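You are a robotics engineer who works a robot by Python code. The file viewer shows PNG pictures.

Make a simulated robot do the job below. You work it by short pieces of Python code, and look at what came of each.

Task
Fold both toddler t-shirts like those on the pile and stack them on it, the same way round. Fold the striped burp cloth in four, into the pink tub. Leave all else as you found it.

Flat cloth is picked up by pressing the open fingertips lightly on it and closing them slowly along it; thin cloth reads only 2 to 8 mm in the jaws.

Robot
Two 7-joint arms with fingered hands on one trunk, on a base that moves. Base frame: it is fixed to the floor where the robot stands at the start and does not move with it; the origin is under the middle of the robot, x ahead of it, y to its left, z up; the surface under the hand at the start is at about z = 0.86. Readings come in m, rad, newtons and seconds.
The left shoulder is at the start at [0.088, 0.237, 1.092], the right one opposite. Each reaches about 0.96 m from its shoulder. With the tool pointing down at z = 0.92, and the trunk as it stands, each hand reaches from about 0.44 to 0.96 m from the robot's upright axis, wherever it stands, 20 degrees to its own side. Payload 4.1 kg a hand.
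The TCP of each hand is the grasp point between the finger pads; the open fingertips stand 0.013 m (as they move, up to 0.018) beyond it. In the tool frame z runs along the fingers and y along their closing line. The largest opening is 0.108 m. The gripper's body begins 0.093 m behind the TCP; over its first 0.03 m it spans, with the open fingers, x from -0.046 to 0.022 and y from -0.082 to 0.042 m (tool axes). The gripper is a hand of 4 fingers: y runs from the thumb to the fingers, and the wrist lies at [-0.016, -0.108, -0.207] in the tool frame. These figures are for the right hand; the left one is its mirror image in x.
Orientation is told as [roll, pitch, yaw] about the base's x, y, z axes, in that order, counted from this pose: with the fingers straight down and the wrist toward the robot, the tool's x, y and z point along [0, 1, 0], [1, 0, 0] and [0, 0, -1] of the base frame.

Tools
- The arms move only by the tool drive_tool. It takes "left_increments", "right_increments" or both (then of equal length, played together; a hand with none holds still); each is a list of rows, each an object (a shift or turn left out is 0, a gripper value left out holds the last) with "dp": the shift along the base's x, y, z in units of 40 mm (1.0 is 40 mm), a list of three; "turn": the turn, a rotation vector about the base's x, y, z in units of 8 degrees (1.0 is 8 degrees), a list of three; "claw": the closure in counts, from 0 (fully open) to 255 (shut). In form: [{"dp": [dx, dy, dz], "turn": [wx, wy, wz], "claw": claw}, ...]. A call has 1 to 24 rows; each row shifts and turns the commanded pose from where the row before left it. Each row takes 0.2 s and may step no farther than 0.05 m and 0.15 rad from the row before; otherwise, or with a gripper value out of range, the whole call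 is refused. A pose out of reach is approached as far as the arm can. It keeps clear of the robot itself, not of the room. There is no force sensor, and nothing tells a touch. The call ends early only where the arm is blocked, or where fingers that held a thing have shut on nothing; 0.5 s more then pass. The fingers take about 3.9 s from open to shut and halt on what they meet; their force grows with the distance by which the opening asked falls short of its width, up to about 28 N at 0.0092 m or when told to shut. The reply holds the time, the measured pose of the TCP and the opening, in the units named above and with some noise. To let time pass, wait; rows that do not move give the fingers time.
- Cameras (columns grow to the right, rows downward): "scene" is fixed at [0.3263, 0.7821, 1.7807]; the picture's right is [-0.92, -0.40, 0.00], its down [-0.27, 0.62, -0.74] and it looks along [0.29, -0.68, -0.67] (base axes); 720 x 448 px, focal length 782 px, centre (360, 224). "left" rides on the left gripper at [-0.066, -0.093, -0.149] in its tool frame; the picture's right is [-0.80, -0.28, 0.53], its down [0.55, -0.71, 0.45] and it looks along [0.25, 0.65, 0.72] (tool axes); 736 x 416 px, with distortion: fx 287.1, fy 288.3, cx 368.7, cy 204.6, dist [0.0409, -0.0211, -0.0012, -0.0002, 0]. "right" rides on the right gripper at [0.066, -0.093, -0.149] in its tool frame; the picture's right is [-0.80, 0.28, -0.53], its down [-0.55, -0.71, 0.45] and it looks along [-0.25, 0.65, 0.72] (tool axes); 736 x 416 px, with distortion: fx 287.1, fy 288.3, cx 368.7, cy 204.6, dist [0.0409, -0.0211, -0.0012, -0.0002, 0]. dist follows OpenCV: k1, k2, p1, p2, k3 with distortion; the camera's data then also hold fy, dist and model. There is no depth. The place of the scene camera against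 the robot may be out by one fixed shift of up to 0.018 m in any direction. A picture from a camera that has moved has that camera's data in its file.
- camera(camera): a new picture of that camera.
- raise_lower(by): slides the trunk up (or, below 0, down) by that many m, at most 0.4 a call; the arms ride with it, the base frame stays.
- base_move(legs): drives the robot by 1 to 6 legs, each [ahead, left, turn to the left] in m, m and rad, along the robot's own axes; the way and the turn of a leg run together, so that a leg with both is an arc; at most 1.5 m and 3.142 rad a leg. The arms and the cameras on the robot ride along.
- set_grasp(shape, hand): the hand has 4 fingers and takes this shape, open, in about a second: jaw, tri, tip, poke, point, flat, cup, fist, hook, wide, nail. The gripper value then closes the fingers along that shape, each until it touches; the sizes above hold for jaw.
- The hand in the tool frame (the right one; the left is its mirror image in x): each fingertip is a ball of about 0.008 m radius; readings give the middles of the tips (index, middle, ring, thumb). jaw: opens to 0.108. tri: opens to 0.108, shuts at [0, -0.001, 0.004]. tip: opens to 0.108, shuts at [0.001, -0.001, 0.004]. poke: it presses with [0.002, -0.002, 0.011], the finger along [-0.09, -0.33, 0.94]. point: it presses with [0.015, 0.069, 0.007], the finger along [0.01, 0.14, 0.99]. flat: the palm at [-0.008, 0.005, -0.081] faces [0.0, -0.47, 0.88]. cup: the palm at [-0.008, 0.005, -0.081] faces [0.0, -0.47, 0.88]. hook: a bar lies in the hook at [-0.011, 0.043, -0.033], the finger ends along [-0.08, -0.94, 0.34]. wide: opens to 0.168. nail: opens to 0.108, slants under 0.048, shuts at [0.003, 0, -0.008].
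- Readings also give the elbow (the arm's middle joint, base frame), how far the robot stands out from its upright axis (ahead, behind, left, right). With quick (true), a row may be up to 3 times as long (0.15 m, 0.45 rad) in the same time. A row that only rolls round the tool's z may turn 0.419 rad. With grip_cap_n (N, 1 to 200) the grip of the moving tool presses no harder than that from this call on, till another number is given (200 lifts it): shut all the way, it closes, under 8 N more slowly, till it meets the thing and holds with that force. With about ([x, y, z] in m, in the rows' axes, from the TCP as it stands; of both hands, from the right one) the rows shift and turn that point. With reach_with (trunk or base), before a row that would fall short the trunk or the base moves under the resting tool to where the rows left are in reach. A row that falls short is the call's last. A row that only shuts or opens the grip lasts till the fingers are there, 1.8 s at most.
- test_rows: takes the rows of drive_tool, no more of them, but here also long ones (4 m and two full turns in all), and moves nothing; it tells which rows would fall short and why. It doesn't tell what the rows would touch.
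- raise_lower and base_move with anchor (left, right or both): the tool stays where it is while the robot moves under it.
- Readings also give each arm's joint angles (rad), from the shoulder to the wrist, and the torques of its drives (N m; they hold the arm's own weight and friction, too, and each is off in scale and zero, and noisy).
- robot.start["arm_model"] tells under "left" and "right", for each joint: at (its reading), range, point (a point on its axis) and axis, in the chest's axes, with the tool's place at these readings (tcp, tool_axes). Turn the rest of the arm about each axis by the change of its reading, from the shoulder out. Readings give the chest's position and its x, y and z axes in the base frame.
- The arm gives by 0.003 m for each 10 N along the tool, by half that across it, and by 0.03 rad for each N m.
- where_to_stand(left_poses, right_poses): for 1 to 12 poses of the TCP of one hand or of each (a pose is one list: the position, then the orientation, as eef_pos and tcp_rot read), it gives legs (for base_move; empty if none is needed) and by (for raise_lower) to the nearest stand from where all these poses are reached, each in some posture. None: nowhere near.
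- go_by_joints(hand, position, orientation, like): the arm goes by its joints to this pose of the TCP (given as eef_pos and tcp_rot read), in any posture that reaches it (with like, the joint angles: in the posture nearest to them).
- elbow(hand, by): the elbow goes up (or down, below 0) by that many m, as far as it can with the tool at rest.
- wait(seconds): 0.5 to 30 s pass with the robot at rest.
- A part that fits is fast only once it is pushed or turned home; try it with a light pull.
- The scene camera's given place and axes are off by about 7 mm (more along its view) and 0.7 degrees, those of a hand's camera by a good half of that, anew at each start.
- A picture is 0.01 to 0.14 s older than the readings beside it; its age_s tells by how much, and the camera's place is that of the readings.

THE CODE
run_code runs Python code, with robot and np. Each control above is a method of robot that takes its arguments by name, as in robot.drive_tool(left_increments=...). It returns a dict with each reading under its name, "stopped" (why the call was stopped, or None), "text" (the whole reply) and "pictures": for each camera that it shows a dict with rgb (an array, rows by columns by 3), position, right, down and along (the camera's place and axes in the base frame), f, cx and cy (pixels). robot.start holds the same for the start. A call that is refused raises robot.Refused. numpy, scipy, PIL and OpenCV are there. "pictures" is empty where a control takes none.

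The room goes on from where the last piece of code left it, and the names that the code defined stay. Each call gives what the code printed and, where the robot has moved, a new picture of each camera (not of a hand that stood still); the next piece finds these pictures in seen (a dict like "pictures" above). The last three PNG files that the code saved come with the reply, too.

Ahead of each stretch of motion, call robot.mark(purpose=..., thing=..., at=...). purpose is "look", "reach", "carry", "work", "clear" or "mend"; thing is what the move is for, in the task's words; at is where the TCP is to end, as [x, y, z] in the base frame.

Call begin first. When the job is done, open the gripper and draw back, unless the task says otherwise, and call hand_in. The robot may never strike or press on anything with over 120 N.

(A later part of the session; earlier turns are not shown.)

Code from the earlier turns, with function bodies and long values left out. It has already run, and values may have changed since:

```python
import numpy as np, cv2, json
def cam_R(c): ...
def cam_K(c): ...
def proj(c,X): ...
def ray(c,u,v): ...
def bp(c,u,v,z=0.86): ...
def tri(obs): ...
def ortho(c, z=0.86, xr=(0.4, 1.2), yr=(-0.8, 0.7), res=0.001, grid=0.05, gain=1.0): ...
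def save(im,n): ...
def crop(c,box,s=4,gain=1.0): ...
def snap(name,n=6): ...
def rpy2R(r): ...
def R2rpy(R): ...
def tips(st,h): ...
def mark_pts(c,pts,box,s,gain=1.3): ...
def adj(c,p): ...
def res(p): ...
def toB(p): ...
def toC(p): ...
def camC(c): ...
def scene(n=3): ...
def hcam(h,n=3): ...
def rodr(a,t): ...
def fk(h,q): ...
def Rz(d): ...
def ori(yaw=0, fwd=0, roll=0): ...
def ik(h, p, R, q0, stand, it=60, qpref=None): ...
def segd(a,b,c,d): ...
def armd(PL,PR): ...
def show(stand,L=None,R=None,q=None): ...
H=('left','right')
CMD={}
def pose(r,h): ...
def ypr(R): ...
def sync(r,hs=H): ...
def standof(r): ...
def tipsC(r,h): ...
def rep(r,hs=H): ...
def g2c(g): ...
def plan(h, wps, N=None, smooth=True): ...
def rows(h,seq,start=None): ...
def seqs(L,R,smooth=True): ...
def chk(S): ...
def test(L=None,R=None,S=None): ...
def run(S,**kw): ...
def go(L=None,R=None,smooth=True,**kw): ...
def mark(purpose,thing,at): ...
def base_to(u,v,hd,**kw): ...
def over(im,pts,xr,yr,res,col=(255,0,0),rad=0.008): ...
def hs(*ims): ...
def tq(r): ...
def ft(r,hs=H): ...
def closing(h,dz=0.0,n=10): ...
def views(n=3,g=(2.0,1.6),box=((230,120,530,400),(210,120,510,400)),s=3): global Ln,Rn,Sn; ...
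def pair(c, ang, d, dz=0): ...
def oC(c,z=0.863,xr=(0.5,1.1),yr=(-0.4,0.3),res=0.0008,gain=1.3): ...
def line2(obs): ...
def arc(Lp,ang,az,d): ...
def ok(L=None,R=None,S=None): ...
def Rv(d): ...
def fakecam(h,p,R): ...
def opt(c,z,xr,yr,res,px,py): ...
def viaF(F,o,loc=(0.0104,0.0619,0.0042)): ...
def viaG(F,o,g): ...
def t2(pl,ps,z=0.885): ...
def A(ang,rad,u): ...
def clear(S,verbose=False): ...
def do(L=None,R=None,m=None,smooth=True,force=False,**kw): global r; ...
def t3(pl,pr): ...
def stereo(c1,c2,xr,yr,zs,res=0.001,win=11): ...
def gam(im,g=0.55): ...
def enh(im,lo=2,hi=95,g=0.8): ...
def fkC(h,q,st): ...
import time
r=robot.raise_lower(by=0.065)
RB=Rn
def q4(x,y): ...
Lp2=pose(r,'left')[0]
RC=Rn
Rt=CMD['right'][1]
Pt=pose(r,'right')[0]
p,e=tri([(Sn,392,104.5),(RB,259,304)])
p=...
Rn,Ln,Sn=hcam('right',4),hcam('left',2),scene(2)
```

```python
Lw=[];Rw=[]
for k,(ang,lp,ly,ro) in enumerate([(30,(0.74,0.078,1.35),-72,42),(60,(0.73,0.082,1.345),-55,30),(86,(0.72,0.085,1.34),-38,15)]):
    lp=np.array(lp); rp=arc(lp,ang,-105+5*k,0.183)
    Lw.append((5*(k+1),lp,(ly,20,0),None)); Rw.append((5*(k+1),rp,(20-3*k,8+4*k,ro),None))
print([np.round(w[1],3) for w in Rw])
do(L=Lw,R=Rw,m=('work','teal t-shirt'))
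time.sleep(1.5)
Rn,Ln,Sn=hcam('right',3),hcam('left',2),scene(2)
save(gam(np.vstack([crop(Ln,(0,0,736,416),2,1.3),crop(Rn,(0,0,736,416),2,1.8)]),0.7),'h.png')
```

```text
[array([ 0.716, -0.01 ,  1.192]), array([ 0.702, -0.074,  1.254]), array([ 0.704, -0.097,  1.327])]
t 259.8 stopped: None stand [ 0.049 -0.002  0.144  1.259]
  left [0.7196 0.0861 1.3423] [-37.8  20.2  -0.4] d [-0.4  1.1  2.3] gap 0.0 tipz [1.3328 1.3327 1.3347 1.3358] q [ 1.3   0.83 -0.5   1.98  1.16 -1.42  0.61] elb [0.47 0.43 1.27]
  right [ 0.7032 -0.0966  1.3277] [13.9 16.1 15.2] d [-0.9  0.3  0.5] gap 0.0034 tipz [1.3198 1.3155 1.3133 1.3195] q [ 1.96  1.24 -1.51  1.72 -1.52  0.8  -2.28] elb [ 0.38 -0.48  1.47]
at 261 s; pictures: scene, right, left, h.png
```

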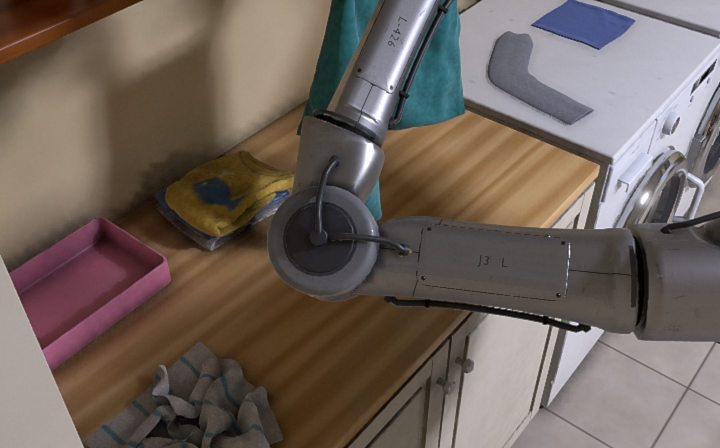

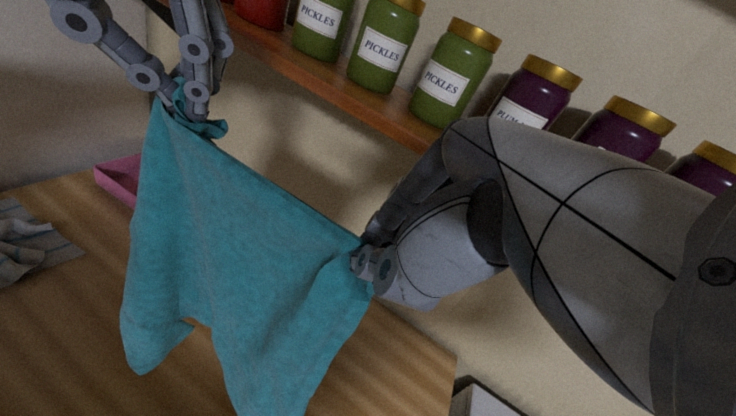

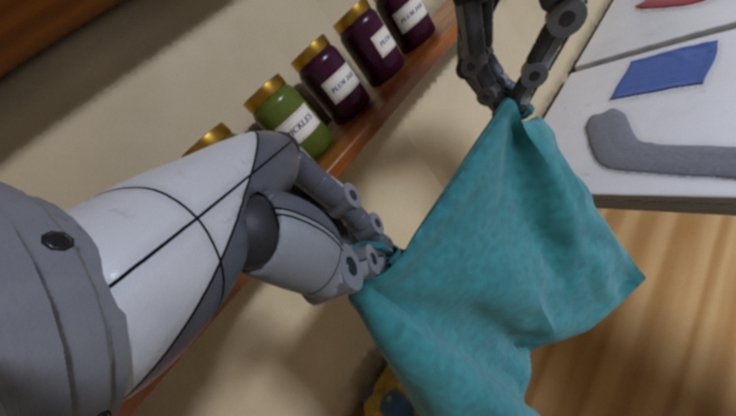

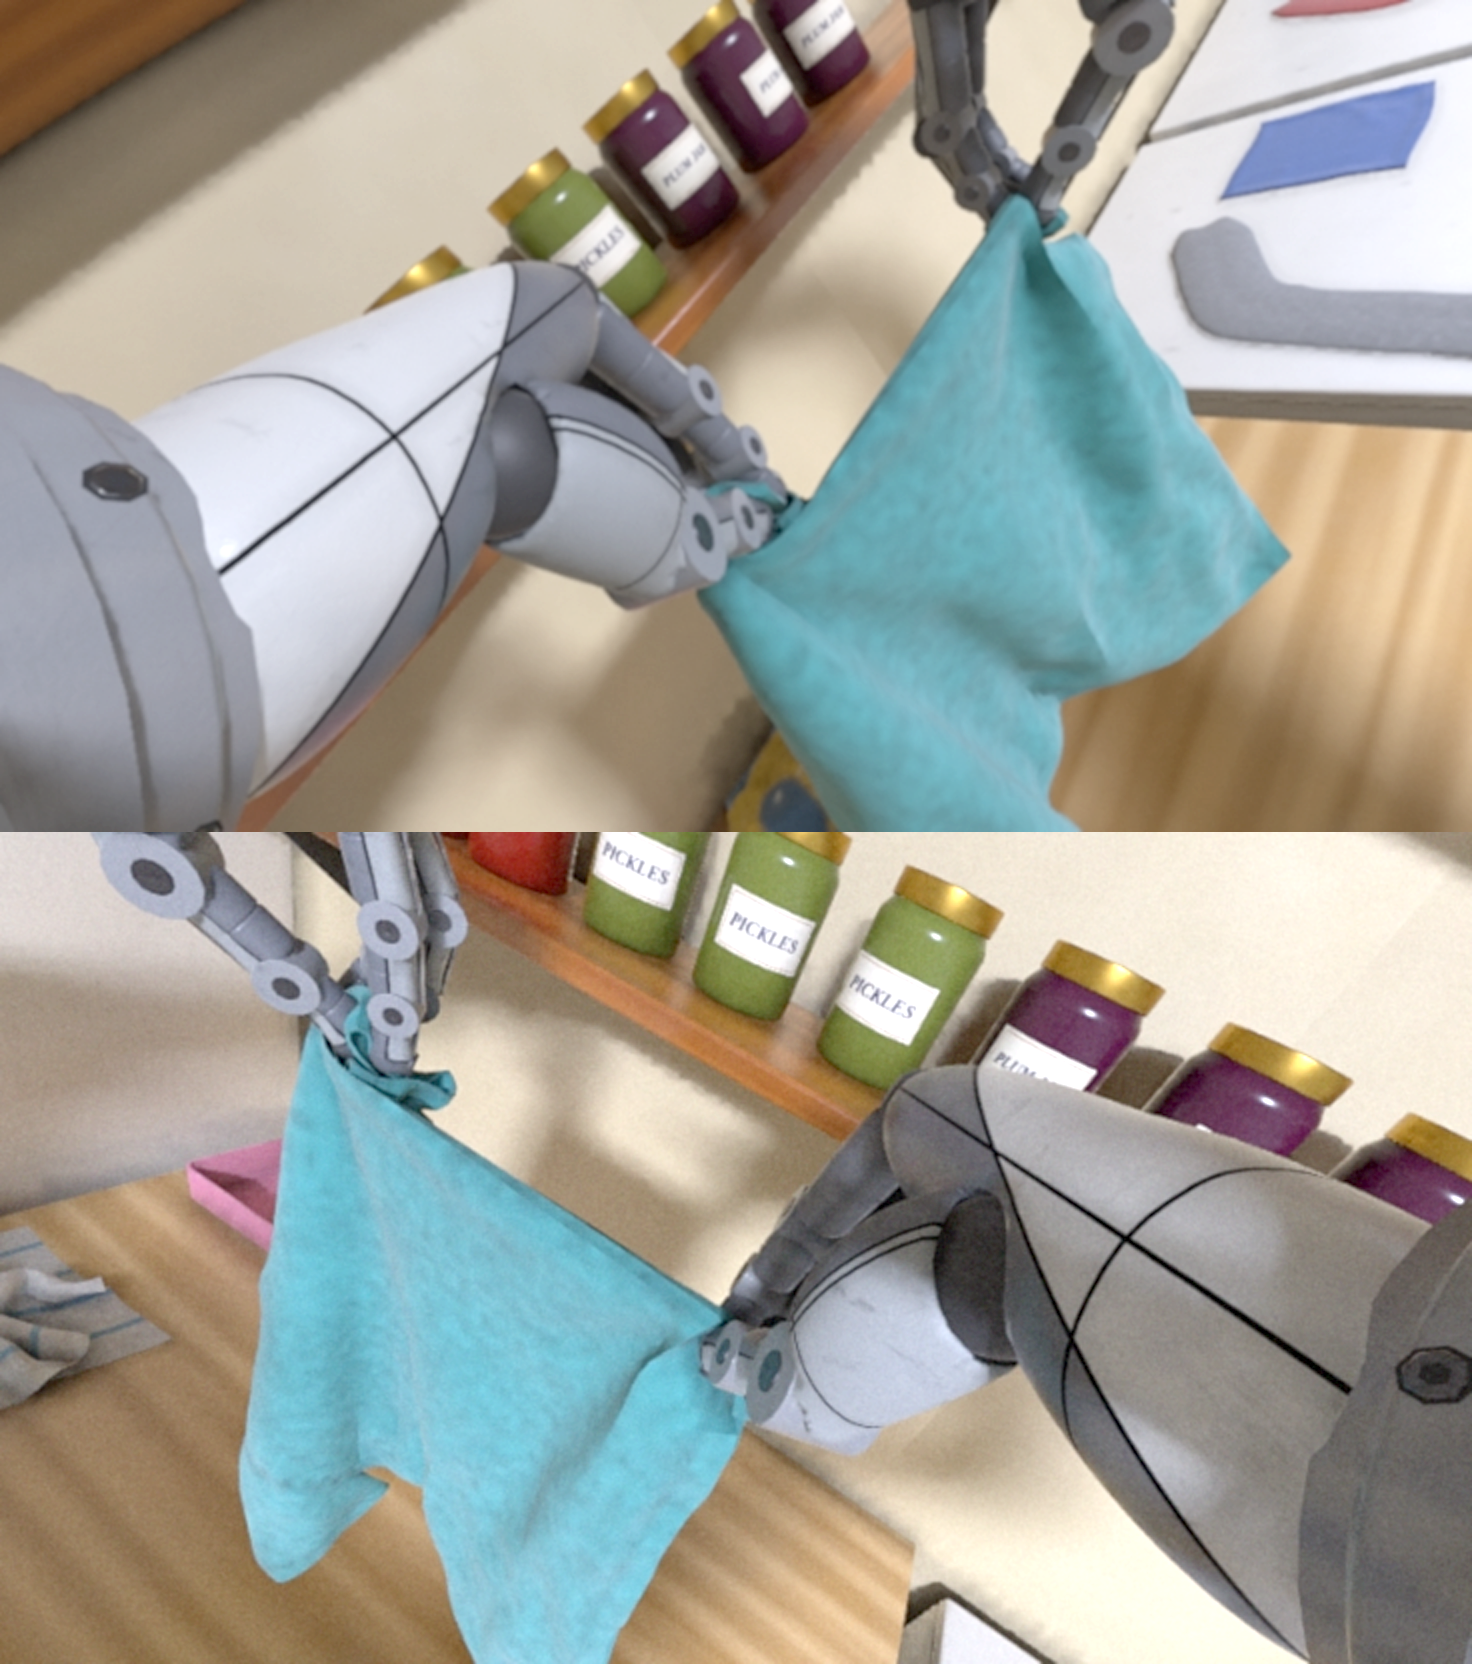

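```python
CAMT={}
for h,c in (('left',Ln),('right',Rn)):
    p,R=pose(r,h); CAMT[h]=(R.T@(c['position']-p),{k:R.T@np.array(c[k]) for k in('right','down','along')},c)
def vcam(h,p,o):
    R=o if np.ndim(o)==2 else ori(*o); t,ax,c=CAMT[h]; d=dict(c); d['position']=np.array(p)+R@t
    for k in ax: d[k]=R@ax[k]
    return d
st=standof(r); qn={h:np.array(r[h+'_joint angles']) for h in H}
q=show(st,((0.71,0.045,1.215),(-45,15,-25)),((0.70,-0.06,1.36),(10,16,-15)),qn)
for p,o in [((0.70,0.15,1.13),(-25,10,-40)),((0.68,0.14,1.12),(-20,10,-50)),((0.70,0.16,1.10),(-30,10,-50))]:
    show(st,(p,o),((0.70,-0.06,1.36),(10,16,-15)),q)
    c=vcam('left',p,o); print(np.round(c['position'],2),np.round(proj(c,np.array([[0.7,0.0,1.16],[0.7,0.03,1.06],[0.7,-0.03,1.0],[0.7,-0.06,0.92]]))).tolist())
```

```text
left ((0.71, 0.045, 1.215), (-45, 15, -25)) err 0.000 0.0 [ 1.11  0.79 -0.55  1.8   1.55 -1.14  0.39] elbow [0.45 0.43 1.2 ] wrist [0.68 0.22 1.36]
  right ((0.7, -0.06, 1.36), (10, 16, -15)) err 0.000 0.0 [ 2.21  0.9  -1.59  1.59 -1.78  1.29 -2.16] elbow [ 0.4  -0.35  1.54] wrist [ 0.54 -0.05  1.53]
   dist [0.35 0.28 0.34 0.18]
  left ((0.7, 0.15, 1.13), (-25, 10, -40)) err 0.000 0.0 [ 0.8   0.99 -0.5   1.91  1.57 -0.93  0.58] elbow [0.37 0.52 1.15] wrist [0.64 0.34 1.26]
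  right ((0.7, -0.06, 1.36), (10, 16, -15)) err 0.000 0.0 [ 2.18  0.9  -1.54  1.59 -1.81  1.32 -2.16] elbow [ 0.41 -0.36  1.53] wrist [ 0.54 -0.05  1.53]
   dist [0.48 0.41 0.46 0.31]
[0.61 0.24 1.27] [[499.0, 157.0], [453.0, 255.0], [470.0, 267.0], [467.0, 294.0]]
  left ((0.68, 0.14, 1.12), (-20, 10, -50)) err 0.000 0.0 [ 0.68  0.99 -0.46  1.98  1.56 -0.81  0.69] elbow [0.34 0.52 1.12] wrist [0.62 0.34 1.22]
  right ((0.7, -0.06, 1.36), (10, 16, -15)) err 0.000 0.0 [ 2.18  0.9  -1.54  1.59 -1.81  1.32 -2.16] elbow [ 0.41 -0.36  1.53] wrist [ 0.54 -0.05  1.53]
   dist [0.51 0.43 0.47 0.31]
[0.6  0.25 1.25] [[482.0, 167.0], [425.0, 257.0], [440.0, 277.0], [434.0, 307.0]]
  left ((0.7, 0.16, 1.1), (-30, 10, -50)) err 0.000 0.0 [ 0.74  0.9  -0.41  1.72  1.85 -1.02  0.29] elbow [0.37 0.5  1.12] wrist [0.67 0.37 1.2 ]
  right ((0.7, -0.06, 1.36), (10, 16, -15)) err 0.000 0.0 [ 2.18  0.9  -1.54  1.59 -1.81  1.32 -2.16] elbow [ 0.41 -0.36  1.53] wrist [ 0.54 -0.05  1.53]
   dist [0.55 0.46 0.5  0.34]
[0.64 0.28 1.23] [[494.0, 141.0], [441.0, 236.0], [446.0, 254.0], [436.0, 285.0]]
at 261 s; pictures: none, as the robot has not moved
```

```python
Rp=np.array([0.70,-0.07,1.355])
do(L=[(4,arc((0.702,-0.085,1.34),65,86,0.178),(-40,18,-10),None),(9,arc(Rp,33,86,0.175),(-42,14,-28),None),(14,None,None,0.045),(21,(0.69,0.165,1.13),(-25,10,-45),0.05)],
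   R=[(4,(0.702,-0.085,1.34),(13,16,8),None),(9,Rp,(10,16,-3),None)],m=('reach','teal t-shirt'))
time.sleep(2.4)
Rn,Ln,Sn=hcam('right',2),hcam('left',2),scene(2)
save(gam(np.vstack([crop(Ln,(0,0,736,416),2,1.3),crop(Rn,(0,0,736,416),2,1.8)]),0.7),'h.png')
```

```text
t 268.7 stopped: None stand [ 0.049 -0.002  0.144  1.259]
  left [0.6891 0.1654 1.1324] [-24.7   9.9 -45.1] d [-0.9  0.4  2.4] gap 0.0488 tipz [1.1327 1.1194 1.1108 1.1141] q [ 0.65  0.85 -0.23  1.95  1.54 -1.13  0.57] elb [0.36 0.5  1.09]
  right [ 0.6994 -0.0684  1.3556] [10.  15.9 -2.9] d [-0.6  1.6  0.6] gap 0.0034 tipz [1.3469 1.3465 1.3493 1.347 ] q [ 2.18  1.04 -1.58  1.67 -1.7   1.13 -2.12] elb [ 0.39 -0.4   1.53]
at 269 s; pictures: scene, right, left, h.png
```

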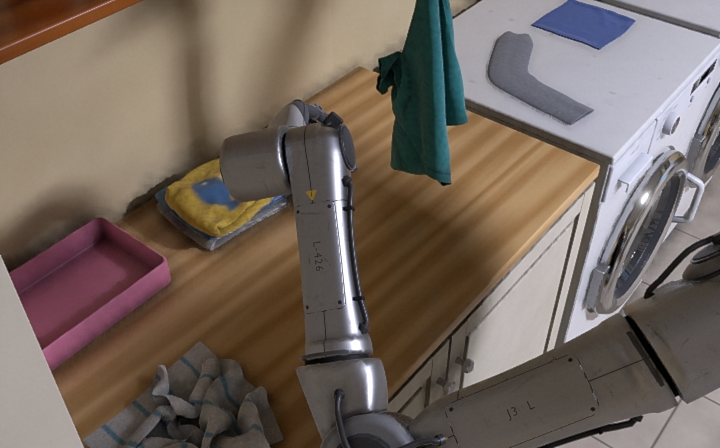

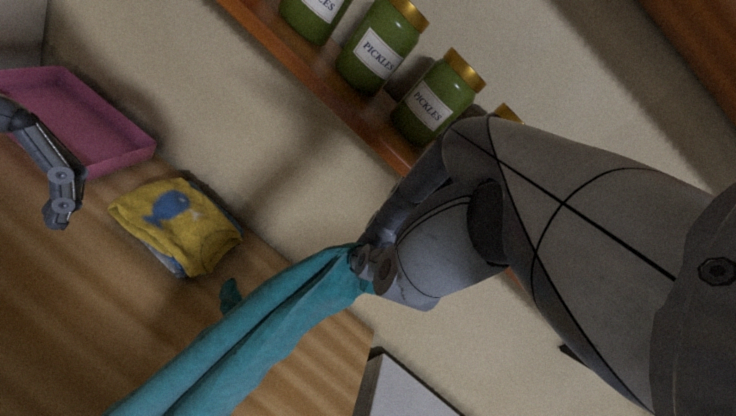

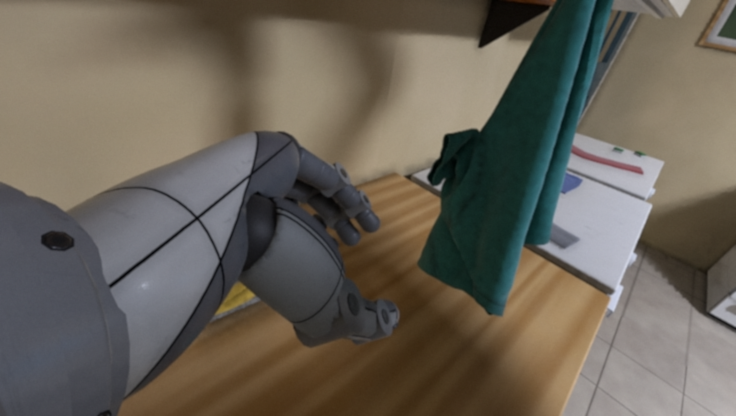

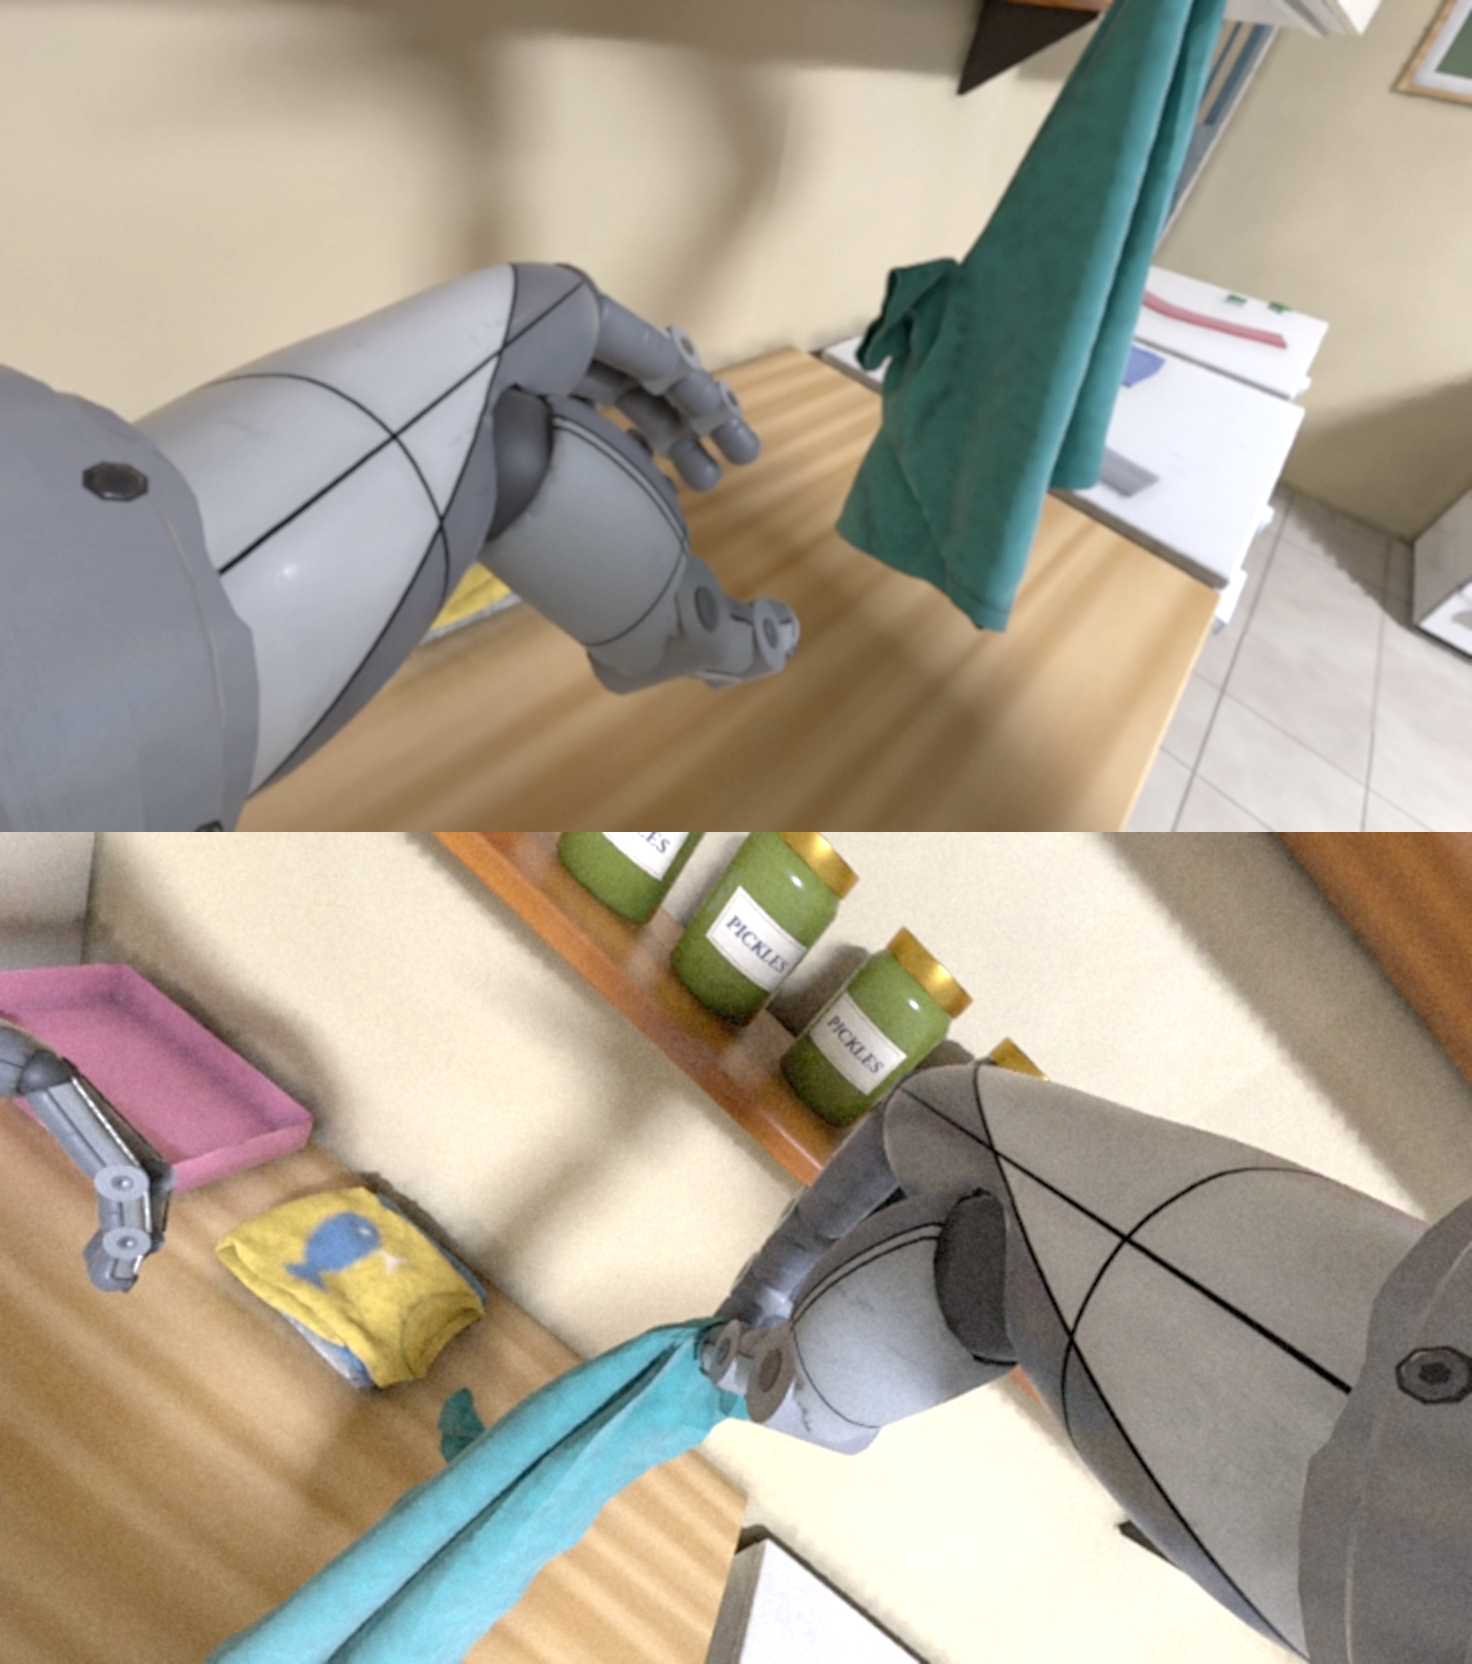

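```python
time.sleep(2)
Rn,Ln,Sn=hcam('right',4),hcam('left',10),scene(10)
save(hs(enh(crop(Ln,(400,100,570,330),6,1.0)),enh(crop(Sn,(360,0,490,200),7,1.0))),'a.png')
for n,a,b in [('tipfar',(418,263),(391,167)),('lowest',(497,315),(446,185)),('cuff',(445,135),(379,58)),('cuff2',(430,180),(378,89)),('armpit',(481,131),(401,52)),('hem2',(548,243),(466,122))]:
    p,e=tri([(Ln,*a),(Sn,*b)]); print(n,np.round(p,3),np.round(e,1).tolist(),np.linalg.norm(p-Rp).round(3),np.round(proj(Rn,p)))
```

```text
tipfar [ 0.77  -0.061  0.924] [[-1.0, 1.0], [0.8, -1.0]] 0.437 [203. 371.]
lowest [ 0.63  -0.022  0.979] [[-0.8, 1.0], [0.5, -0.8]] 0.386 [ 94. 456.]
cuff [ 0.768 -0.02   1.16 ] [[-0.9, -1.0], [0.8, 0.6]] 0.213 [244. 285.]
cuff2 [ 0.773 -0.024  1.099] [[-0.7, -1.7], [0.8, 1.2]] 0.27 [229. 307.]
armpit [ 0.737 -0.035  1.175] [[-1.2, -1.8], [1.1, 1.1]] 0.187 [242. 309.]
hem2 [ 0.629 -0.063  1.079] [[0.1, -0.3], [0.0, 0.3]] 0.285 [148. 465.]
at 269 s; pictures: a.png
```

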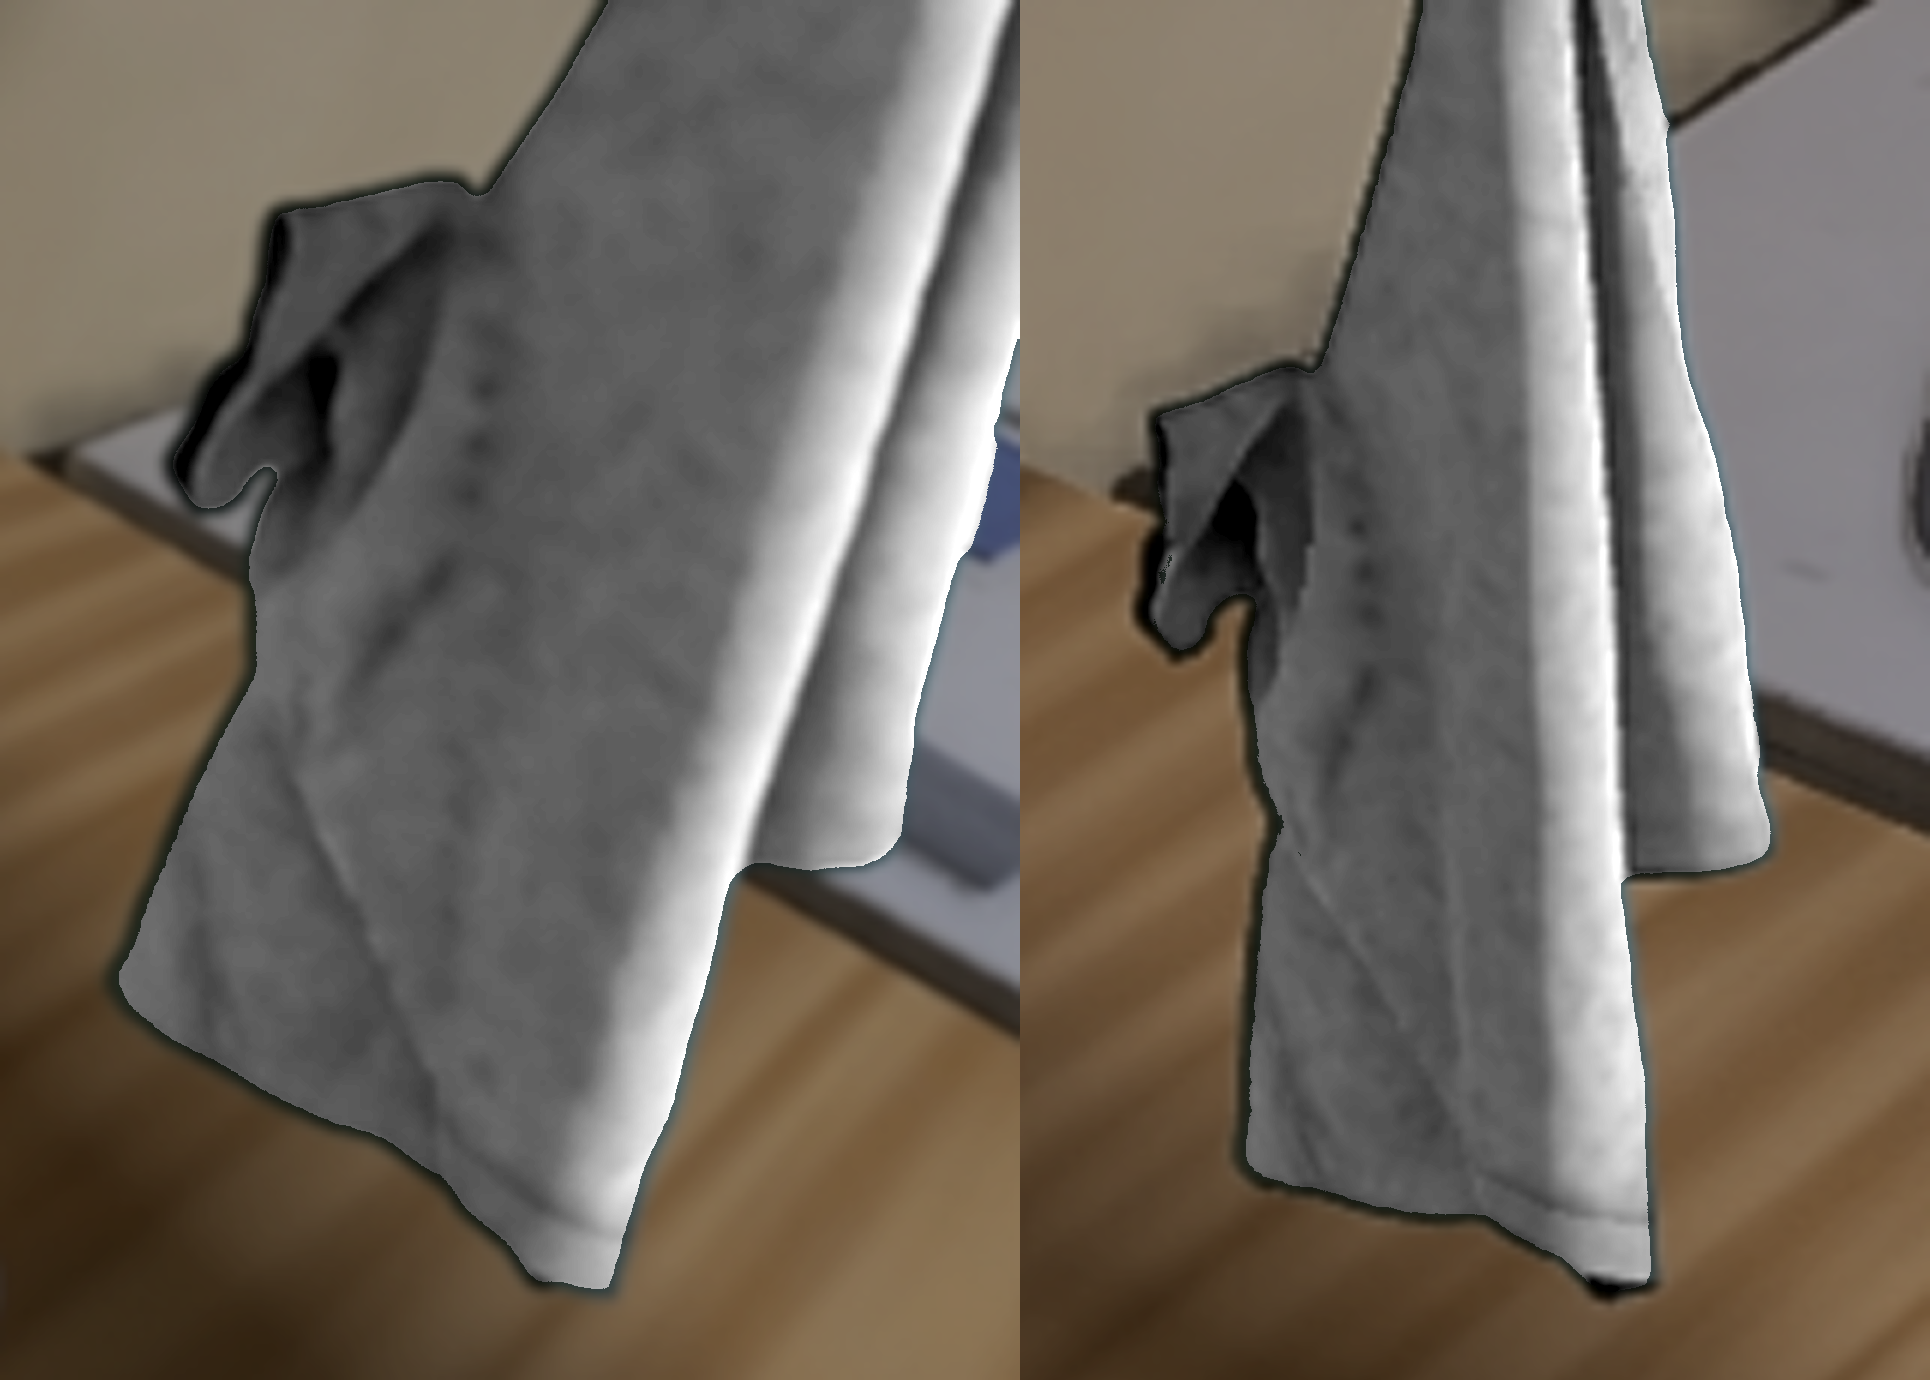

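```python
def lq(x,y): return (400+x/6,100+y/6)
def sq_(x,y): return (360+(x-1020)/7,y/7)
PT={}
for n,a,b in [('sh',(270,730),(1285,840)),('mid',(365,950),(1385,1000)),('collar',(440,1170),(1482,1210)),('seam1',(480,385),(1357,525)),('seam2',(445,575),(1365,680)),('seam3',(355,680),(1325,790)),('notch',(272,470),(1245,598))]:
    p,e=tri([(Ln,*lq(*a)),(Sn,*sq_(*b))]); PT[n]=p; print(n,np.round(p,3),np.round(e,1).tolist(),np.linalg.norm(p-Rp).round(3))
qn={h:np.array(r[h+'_joint angles']) for h in H}; st=standof(r)
for ry in (45,55,65):
    show(st,None,((0.68,-0.03,1.36),(ry,16,-3)),qn)
for o in [(-45,0,-60),(-45,0,-80),(-35,0,-70),(-35,0,-90),(-30,15,-80)]:
    show(st,((0.70,0.03,1.06),o),None,qn)
```

```text
sh [ 0.734 -0.026  1.056] [[0.2, -1.0], [0.0, 0.9]] 0.304
mid [ 0.69  -0.005  1.04 ] [[1.2, -2.1], [-0.6, 1.8]] 0.322
collar [ 0.66  -0.007  0.997] [[-0.4, 0.5], [0.3, -0.4]] 0.365
seam1 [ 0.723 -0.035  1.14 ] [[-0.3, -0.8], [0.3, 0.6]] 0.219
seam2 [ 0.712 -0.025  1.109] [[-0.1, -1.4], [0.3, 1.0]] 0.251
seam3 [ 0.718 -0.018  1.082] [[0.0, -0.4], [0.1, 0.4]] 0.279
notch [ 0.766 -0.052  1.096] [[-0.3, -0.8], [0.4, 0.7]] 0.268
  right ((0.68, -0.03, 1.36), (45, 16, -3)) err 0.000 0.0 [ 1.76  1.01 -1.09  1.56 -1.48  1.03 -2.89] elbow [ 0.44 -0.43  1.42] wrist [ 0.57 -0.15  1.53]
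  right ((0.68, -0.03, 1.36), (55, 16, -3)) err 0.007 9.0 [ 1.53  0.87 -0.71  1.48 -1.54  1.24 -2.97] elbow [ 0.47 -0.41  1.35] wrist [ 0.59 -0.16  1.53]
  right ((0.68, -0.03, 1.36), (65, 16, -3)) err 0.016 22.2 [ 1.44  0.74 -0.5   1.38 -1.56  1.39 -2.97] elbow [ 0.49 -0.38  1.31] wrist [ 0.62 -0.18  1.53]
  left ((0.7, 0.03, 1.06), (-45, 0, -60)) err 0.000 0.0 [ 0.92  0.56 -0.49  1.37  1.9  -1.28  0.24] elbow [0.45 0.38 1.1 ] wrist [0.76 0.24 1.15]
  left ((0.7, 0.03, 1.06), (-45, 0, -80)) err 0.000 0.0 [ 0.86  0.44 -0.33  1.17  2.04 -1.39  0.23] elbow [0.44 0.34 1.07] wrist [0.77 0.25 1.08]
  left ((0.7, 0.03, 1.06), (-35, 0, -70)) err 0.000 0.0 [ 0.79  0.57 -0.43  1.48  1.88 -1.12  0.39] elbow [0.41 0.39 1.06] wrist [0.73 0.26 1.12]
  left ((0.7, 0.03, 1.06), (-35, 0, -90)) err 0.000 0.0 [ 0.71  0.43 -0.26  1.33  2.04 -1.21  0.36] elbow [0.4  0.35 1.02] wrist [0.73 0.26 1.04]
  left ((0.7, 0.03, 1.06), (-30, 15, -80)) err 0.000 0.0 [ 0.65  0.45 -0.25  1.46  1.99 -1.07  0.12] elbow [0.38 0.37 1.01] wrist [0.71 0.26 1.05]
at 269 s; pictures: none, as the robot has not moved
```

```python
Rp2=np.array([0.675,-0.06,1.36])
P2={k:Rp2+Rz(33)@(v-Rp) for k,v in PT.items()}
P2['cuff']=Rp2+Rz(33)@(np.array([0.768,-0.02,1.16])-Rp);P2['cuff2']=Rp2+Rz(33)@(np.array([0.773,-0.024,1.099])-Rp);P2['tipfar']=Rp2+Rz(33)@(np.array([0.77,-0.061,0.924])-Rp)
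print({k:np.round(v,3).tolist() for k,v in P2.items()})
for p,o in [((0.77,0.035,1.10),(-70,0,-55)),((0.675,0.0,1.06),(-70,0,-55)),((0.675,0.0,1.06),(-70,0,-70)),((0.675,0.0,1.06),(-60,0,-70))]:
    show(st,(p,o),(Rp2,(43,16,-3)),qn); c=vcam('left',p,o); print(np.round(c['position'],2),np.round(proj(c,np.array([P2[k] for k in('sh','cuff','collar')]))).tolist())
```

```text
{'sh': [0.679, -0.005, 1.061], 'mid': [0.631, -0.011, 1.045], 'collar': [0.608, -0.029, 1.002], 'seam1': [0.675, -0.018, 1.145], 'seam2': [0.66, -0.016, 1.114], 'seam3': [0.661, -0.007, 1.087], 'notch': [0.721, -0.009, 1.101], 'cuff': [0.705, 0.019, 1.165], 'cuff2': [0.711, 0.018, 1.104], 'tipfar': [0.729, -0.014, 0.929]}
  left ((0.77, 0.035, 1.1), (-70, 0, -55)) err 0.089 5.0 [ 1.31  0.36 -0.13  0.45  1.65 -1.98 -0.4 ] elbow [0.51 0.27 1.22] wrist [0.85 0.29 1.19]
  right (array([ 0.675, -0.06 ,  1.36 ]), (43, 16, -3)) err 0.000 0.0 [ 1.75  1.09 -1.09  1.61 -1.48  1.04 -2.88] elbow [ 0.42 -0.45  1.42] wrist [ 0.56 -0.17  1.53]
   dist [0.55 0.37 0.55 0.32]
[0.82 0.15 1.24] [[452.0, 280.0], [515.0, 205.0], [477.0, 305.0]]
  left ((0.675, 0.0, 1.06), (-70, 0, -55)) err 0.000 0.0 [ 1.14  0.42 -0.61  1.04  2.02 -1.61 -0.11] elbow [0.49 0.3  1.15] wrist [0.81 0.16 1.17]
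  right (array([ 0.675, -0.06 ,  1.36 ]), (43, 16, -3)) err 0.000 0.0 [ 1.75  1.09 -1.09  1.61 -1.48  1.04 -2.88] elbow [ 0.42 -0.45  1.42] wrist [ 0.56 -0.17  1.53]
   dist [0.55 0.32 0.51 0.29]
[0.72 0.12 1.2 ] [[364.0, 256.0], [394.0, 109.0], [420.0, 295.0]]
  left ((0.675, 0.0, 1.06), (-70, 0, -70)) err 0.000 0.0 [ 1.17  0.32 -0.51  0.74  2.09 -1.76 -0.12] elbow [0.5  0.26 1.15] wrist [0.83 0.17 1.12]
  right (array([ 0.675, -0.06 ,  1.36 ]), (43, 16, -3)) err 0.000 0.0 [ 1.75  1.09 -1.09  1.61 -1.48  1.04 -2.88] elbow [ 0.42 -0.45  1.42] wrist [ 0.56 -0.17  1.53]
   dist [0.56 0.35 0.51 0.3 ]
[0.75 0.13 1.17] [[365.0, 256.0], [465.0, 111.0], [395.0, 307.0]]
  left ((0.675, 0.0, 1.06), (-60, 0, -70)) err 0.000 0.0 [ 1.01  0.41 -0.47  1.06  2.06 -1.55  0.07] elbow [0.47 0.31 1.11] wrist [0.79 0.19 1.12]
  right (array([ 0.675, -0.06 ,  1.36 ]), (43, 16, -3)) err 0.000 0.0 [ 1.75  1.09 -1.09  1.61 -1.48  1.04 -2.88] elbow [ 0.42 -0.45  1.42] wrist [ 0.56 -0.17  1.53]
   dist [0.6  0.37 0.51 0.31]
[0.73 0.14 1.17] [[366.0, 255.0], [456.0, 102.0], [400.0, 321.0]]
at 269 s; pictures: none, as the robot has not moved
```

```python
Rp2=np.array([0.63,-0.05,1.36])
do(L=[(12,(0.725,0.05,1.095),(-62,0,-55),0.045)],R=[(10,Rp2,(43,16,-3),None)],m=('reach','teal t-shirt'))
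time.sleep(2.4)
Rn,Ln,Sn=hcam('right',2),hcam('left',2),scene(2)
save(gam(np.vstack([crop(Ln,(0,0,736,416),2,1.3),crop(Rn,(0,0,736,416),2,1.8)]),0.7),'h.png')
```

```text
t 272.5 stopped: None stand [ 0.049 -0.002  0.144  1.255]
  left [0.7252 0.0507 1.0965] [-61.6  -0.1 -55.3] d [0.2 0.7 1.5] gap 0.0462 tipz [1.0943 1.0782 1.0667 1.0841] q [ 1.14  0.46 -0.41  1.03  1.91 -1.66 -0.01] elb [0.5  0.32 1.15]
  right [ 0.6294 -0.05    1.3603] [42.8 16.1 -3. ] d [-0.6  0.   0.3] gap 0.0034 tipz [1.3516 1.3514 1.353  1.3517] q [ 2.03  1.21 -1.41  1.79 -1.36  0.88 -2.74] elb [ 0.37 -0.46  1.48]
at 273 s; pictures: scene, right, left, h.png
```

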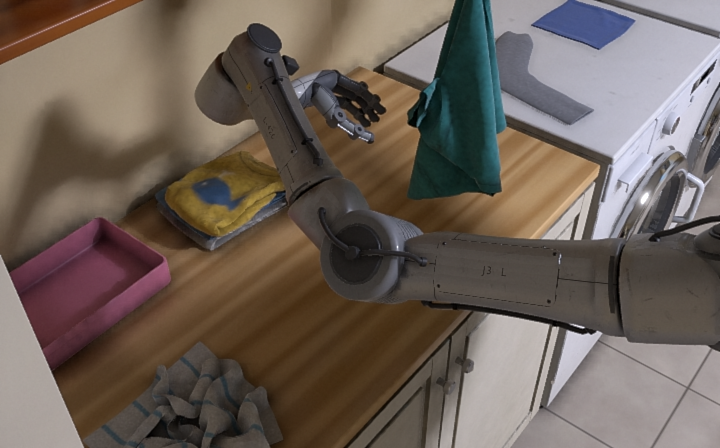

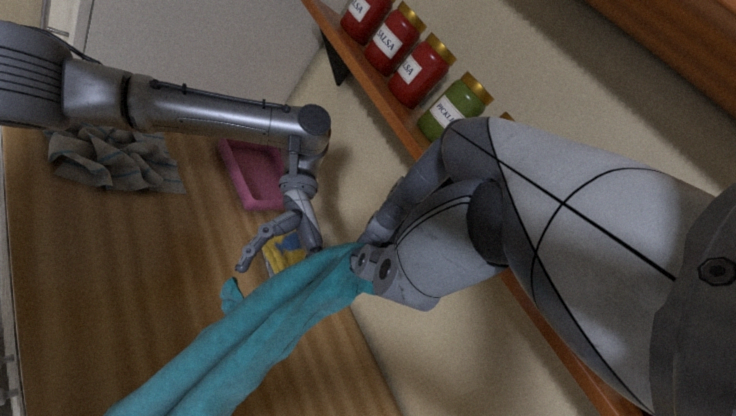

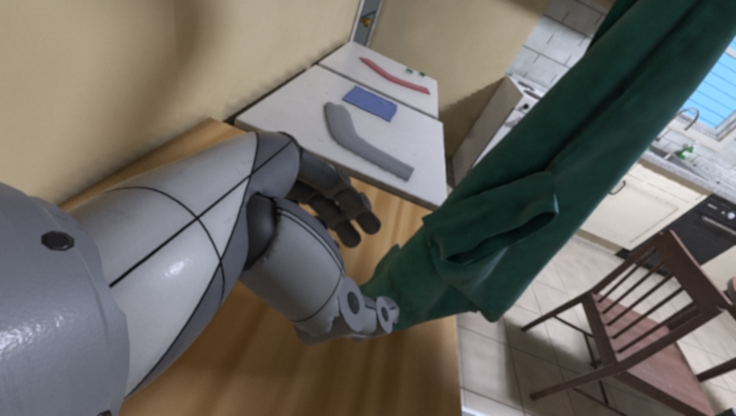

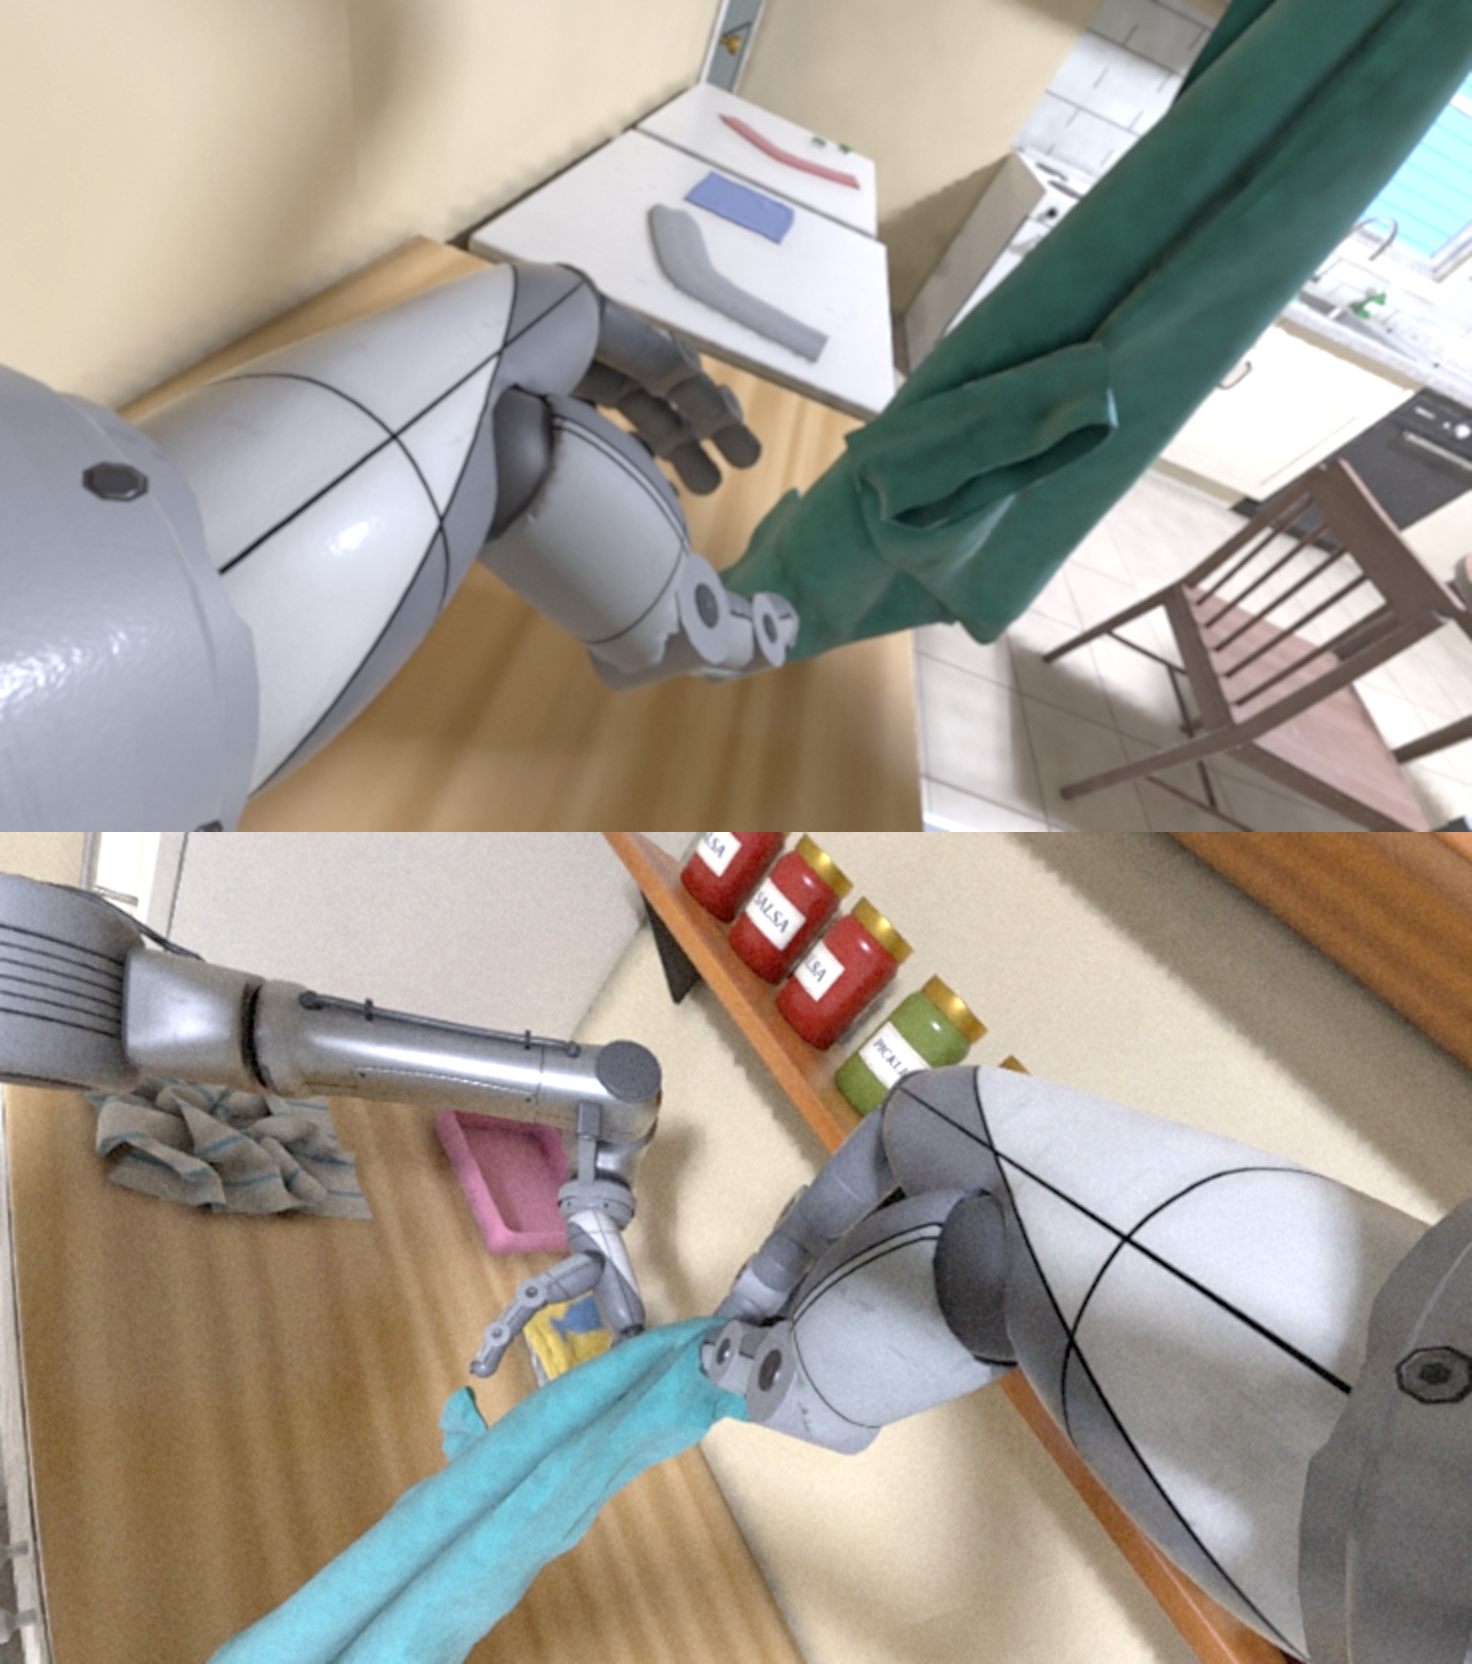

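```python
time.sleep(2)
Rn,Ln,Sn=hcam('right',4),hcam('left',20),scene(12)
def enh2(im,g=0.9):
    a=im.astype(float); m=(a[...,1]>a[...,0]*1.25); y=a[...,1]; l_,h_=np.percentile(y[m],[1,97])
    y=np.clip((y-l_)/(h_-l_),0,1)**g*255; out=np.repeat(y[...,None],3,2); out[~m]=a[~m]*0.8
    return out.astype(np.uint8)
save(enh2(crop(Ln,(340,120,600,350),6,1.0)),'a.png')
save(enh2(crop(Sn,(390,40,520,215),8,1.0)),'b.png')
Rp3=pose(r,'right')[0]
P3={k:Rp3+Rz(33)@(v-Rp) for k,v in PT.items()}
for k,v in P3.items(): print(k,np.round(v,3),np.round((proj(Ln,v)-(340,120))*6),np.round((proj(Sn,v)-(390,40))*8))
```

```text
sh [0.634 0.005 1.061] [ 726. 1002.] [382. 886.]
mid [ 5.860e-01 -1.000e-03  1.046e+00] [ 948. 1136.] [ 603. 1031.]
collar [ 0.562 -0.019  1.003] [ 897. 1211.] [ 739. 1207.]
seam1 [ 0.629 -0.008  1.146] [1141.  550.] [472. 490.]
seam2 [ 0.615 -0.006  1.114] [1074.  772.] [518. 667.]
seam3 [0.616 0.003 1.087] [947. 936.] [477. 805.]
notch [6.750e-01 1.000e-03 1.101e+00] [608. 695.] [231. 625.]
at 273 s; pictures: a.png, b.png
```

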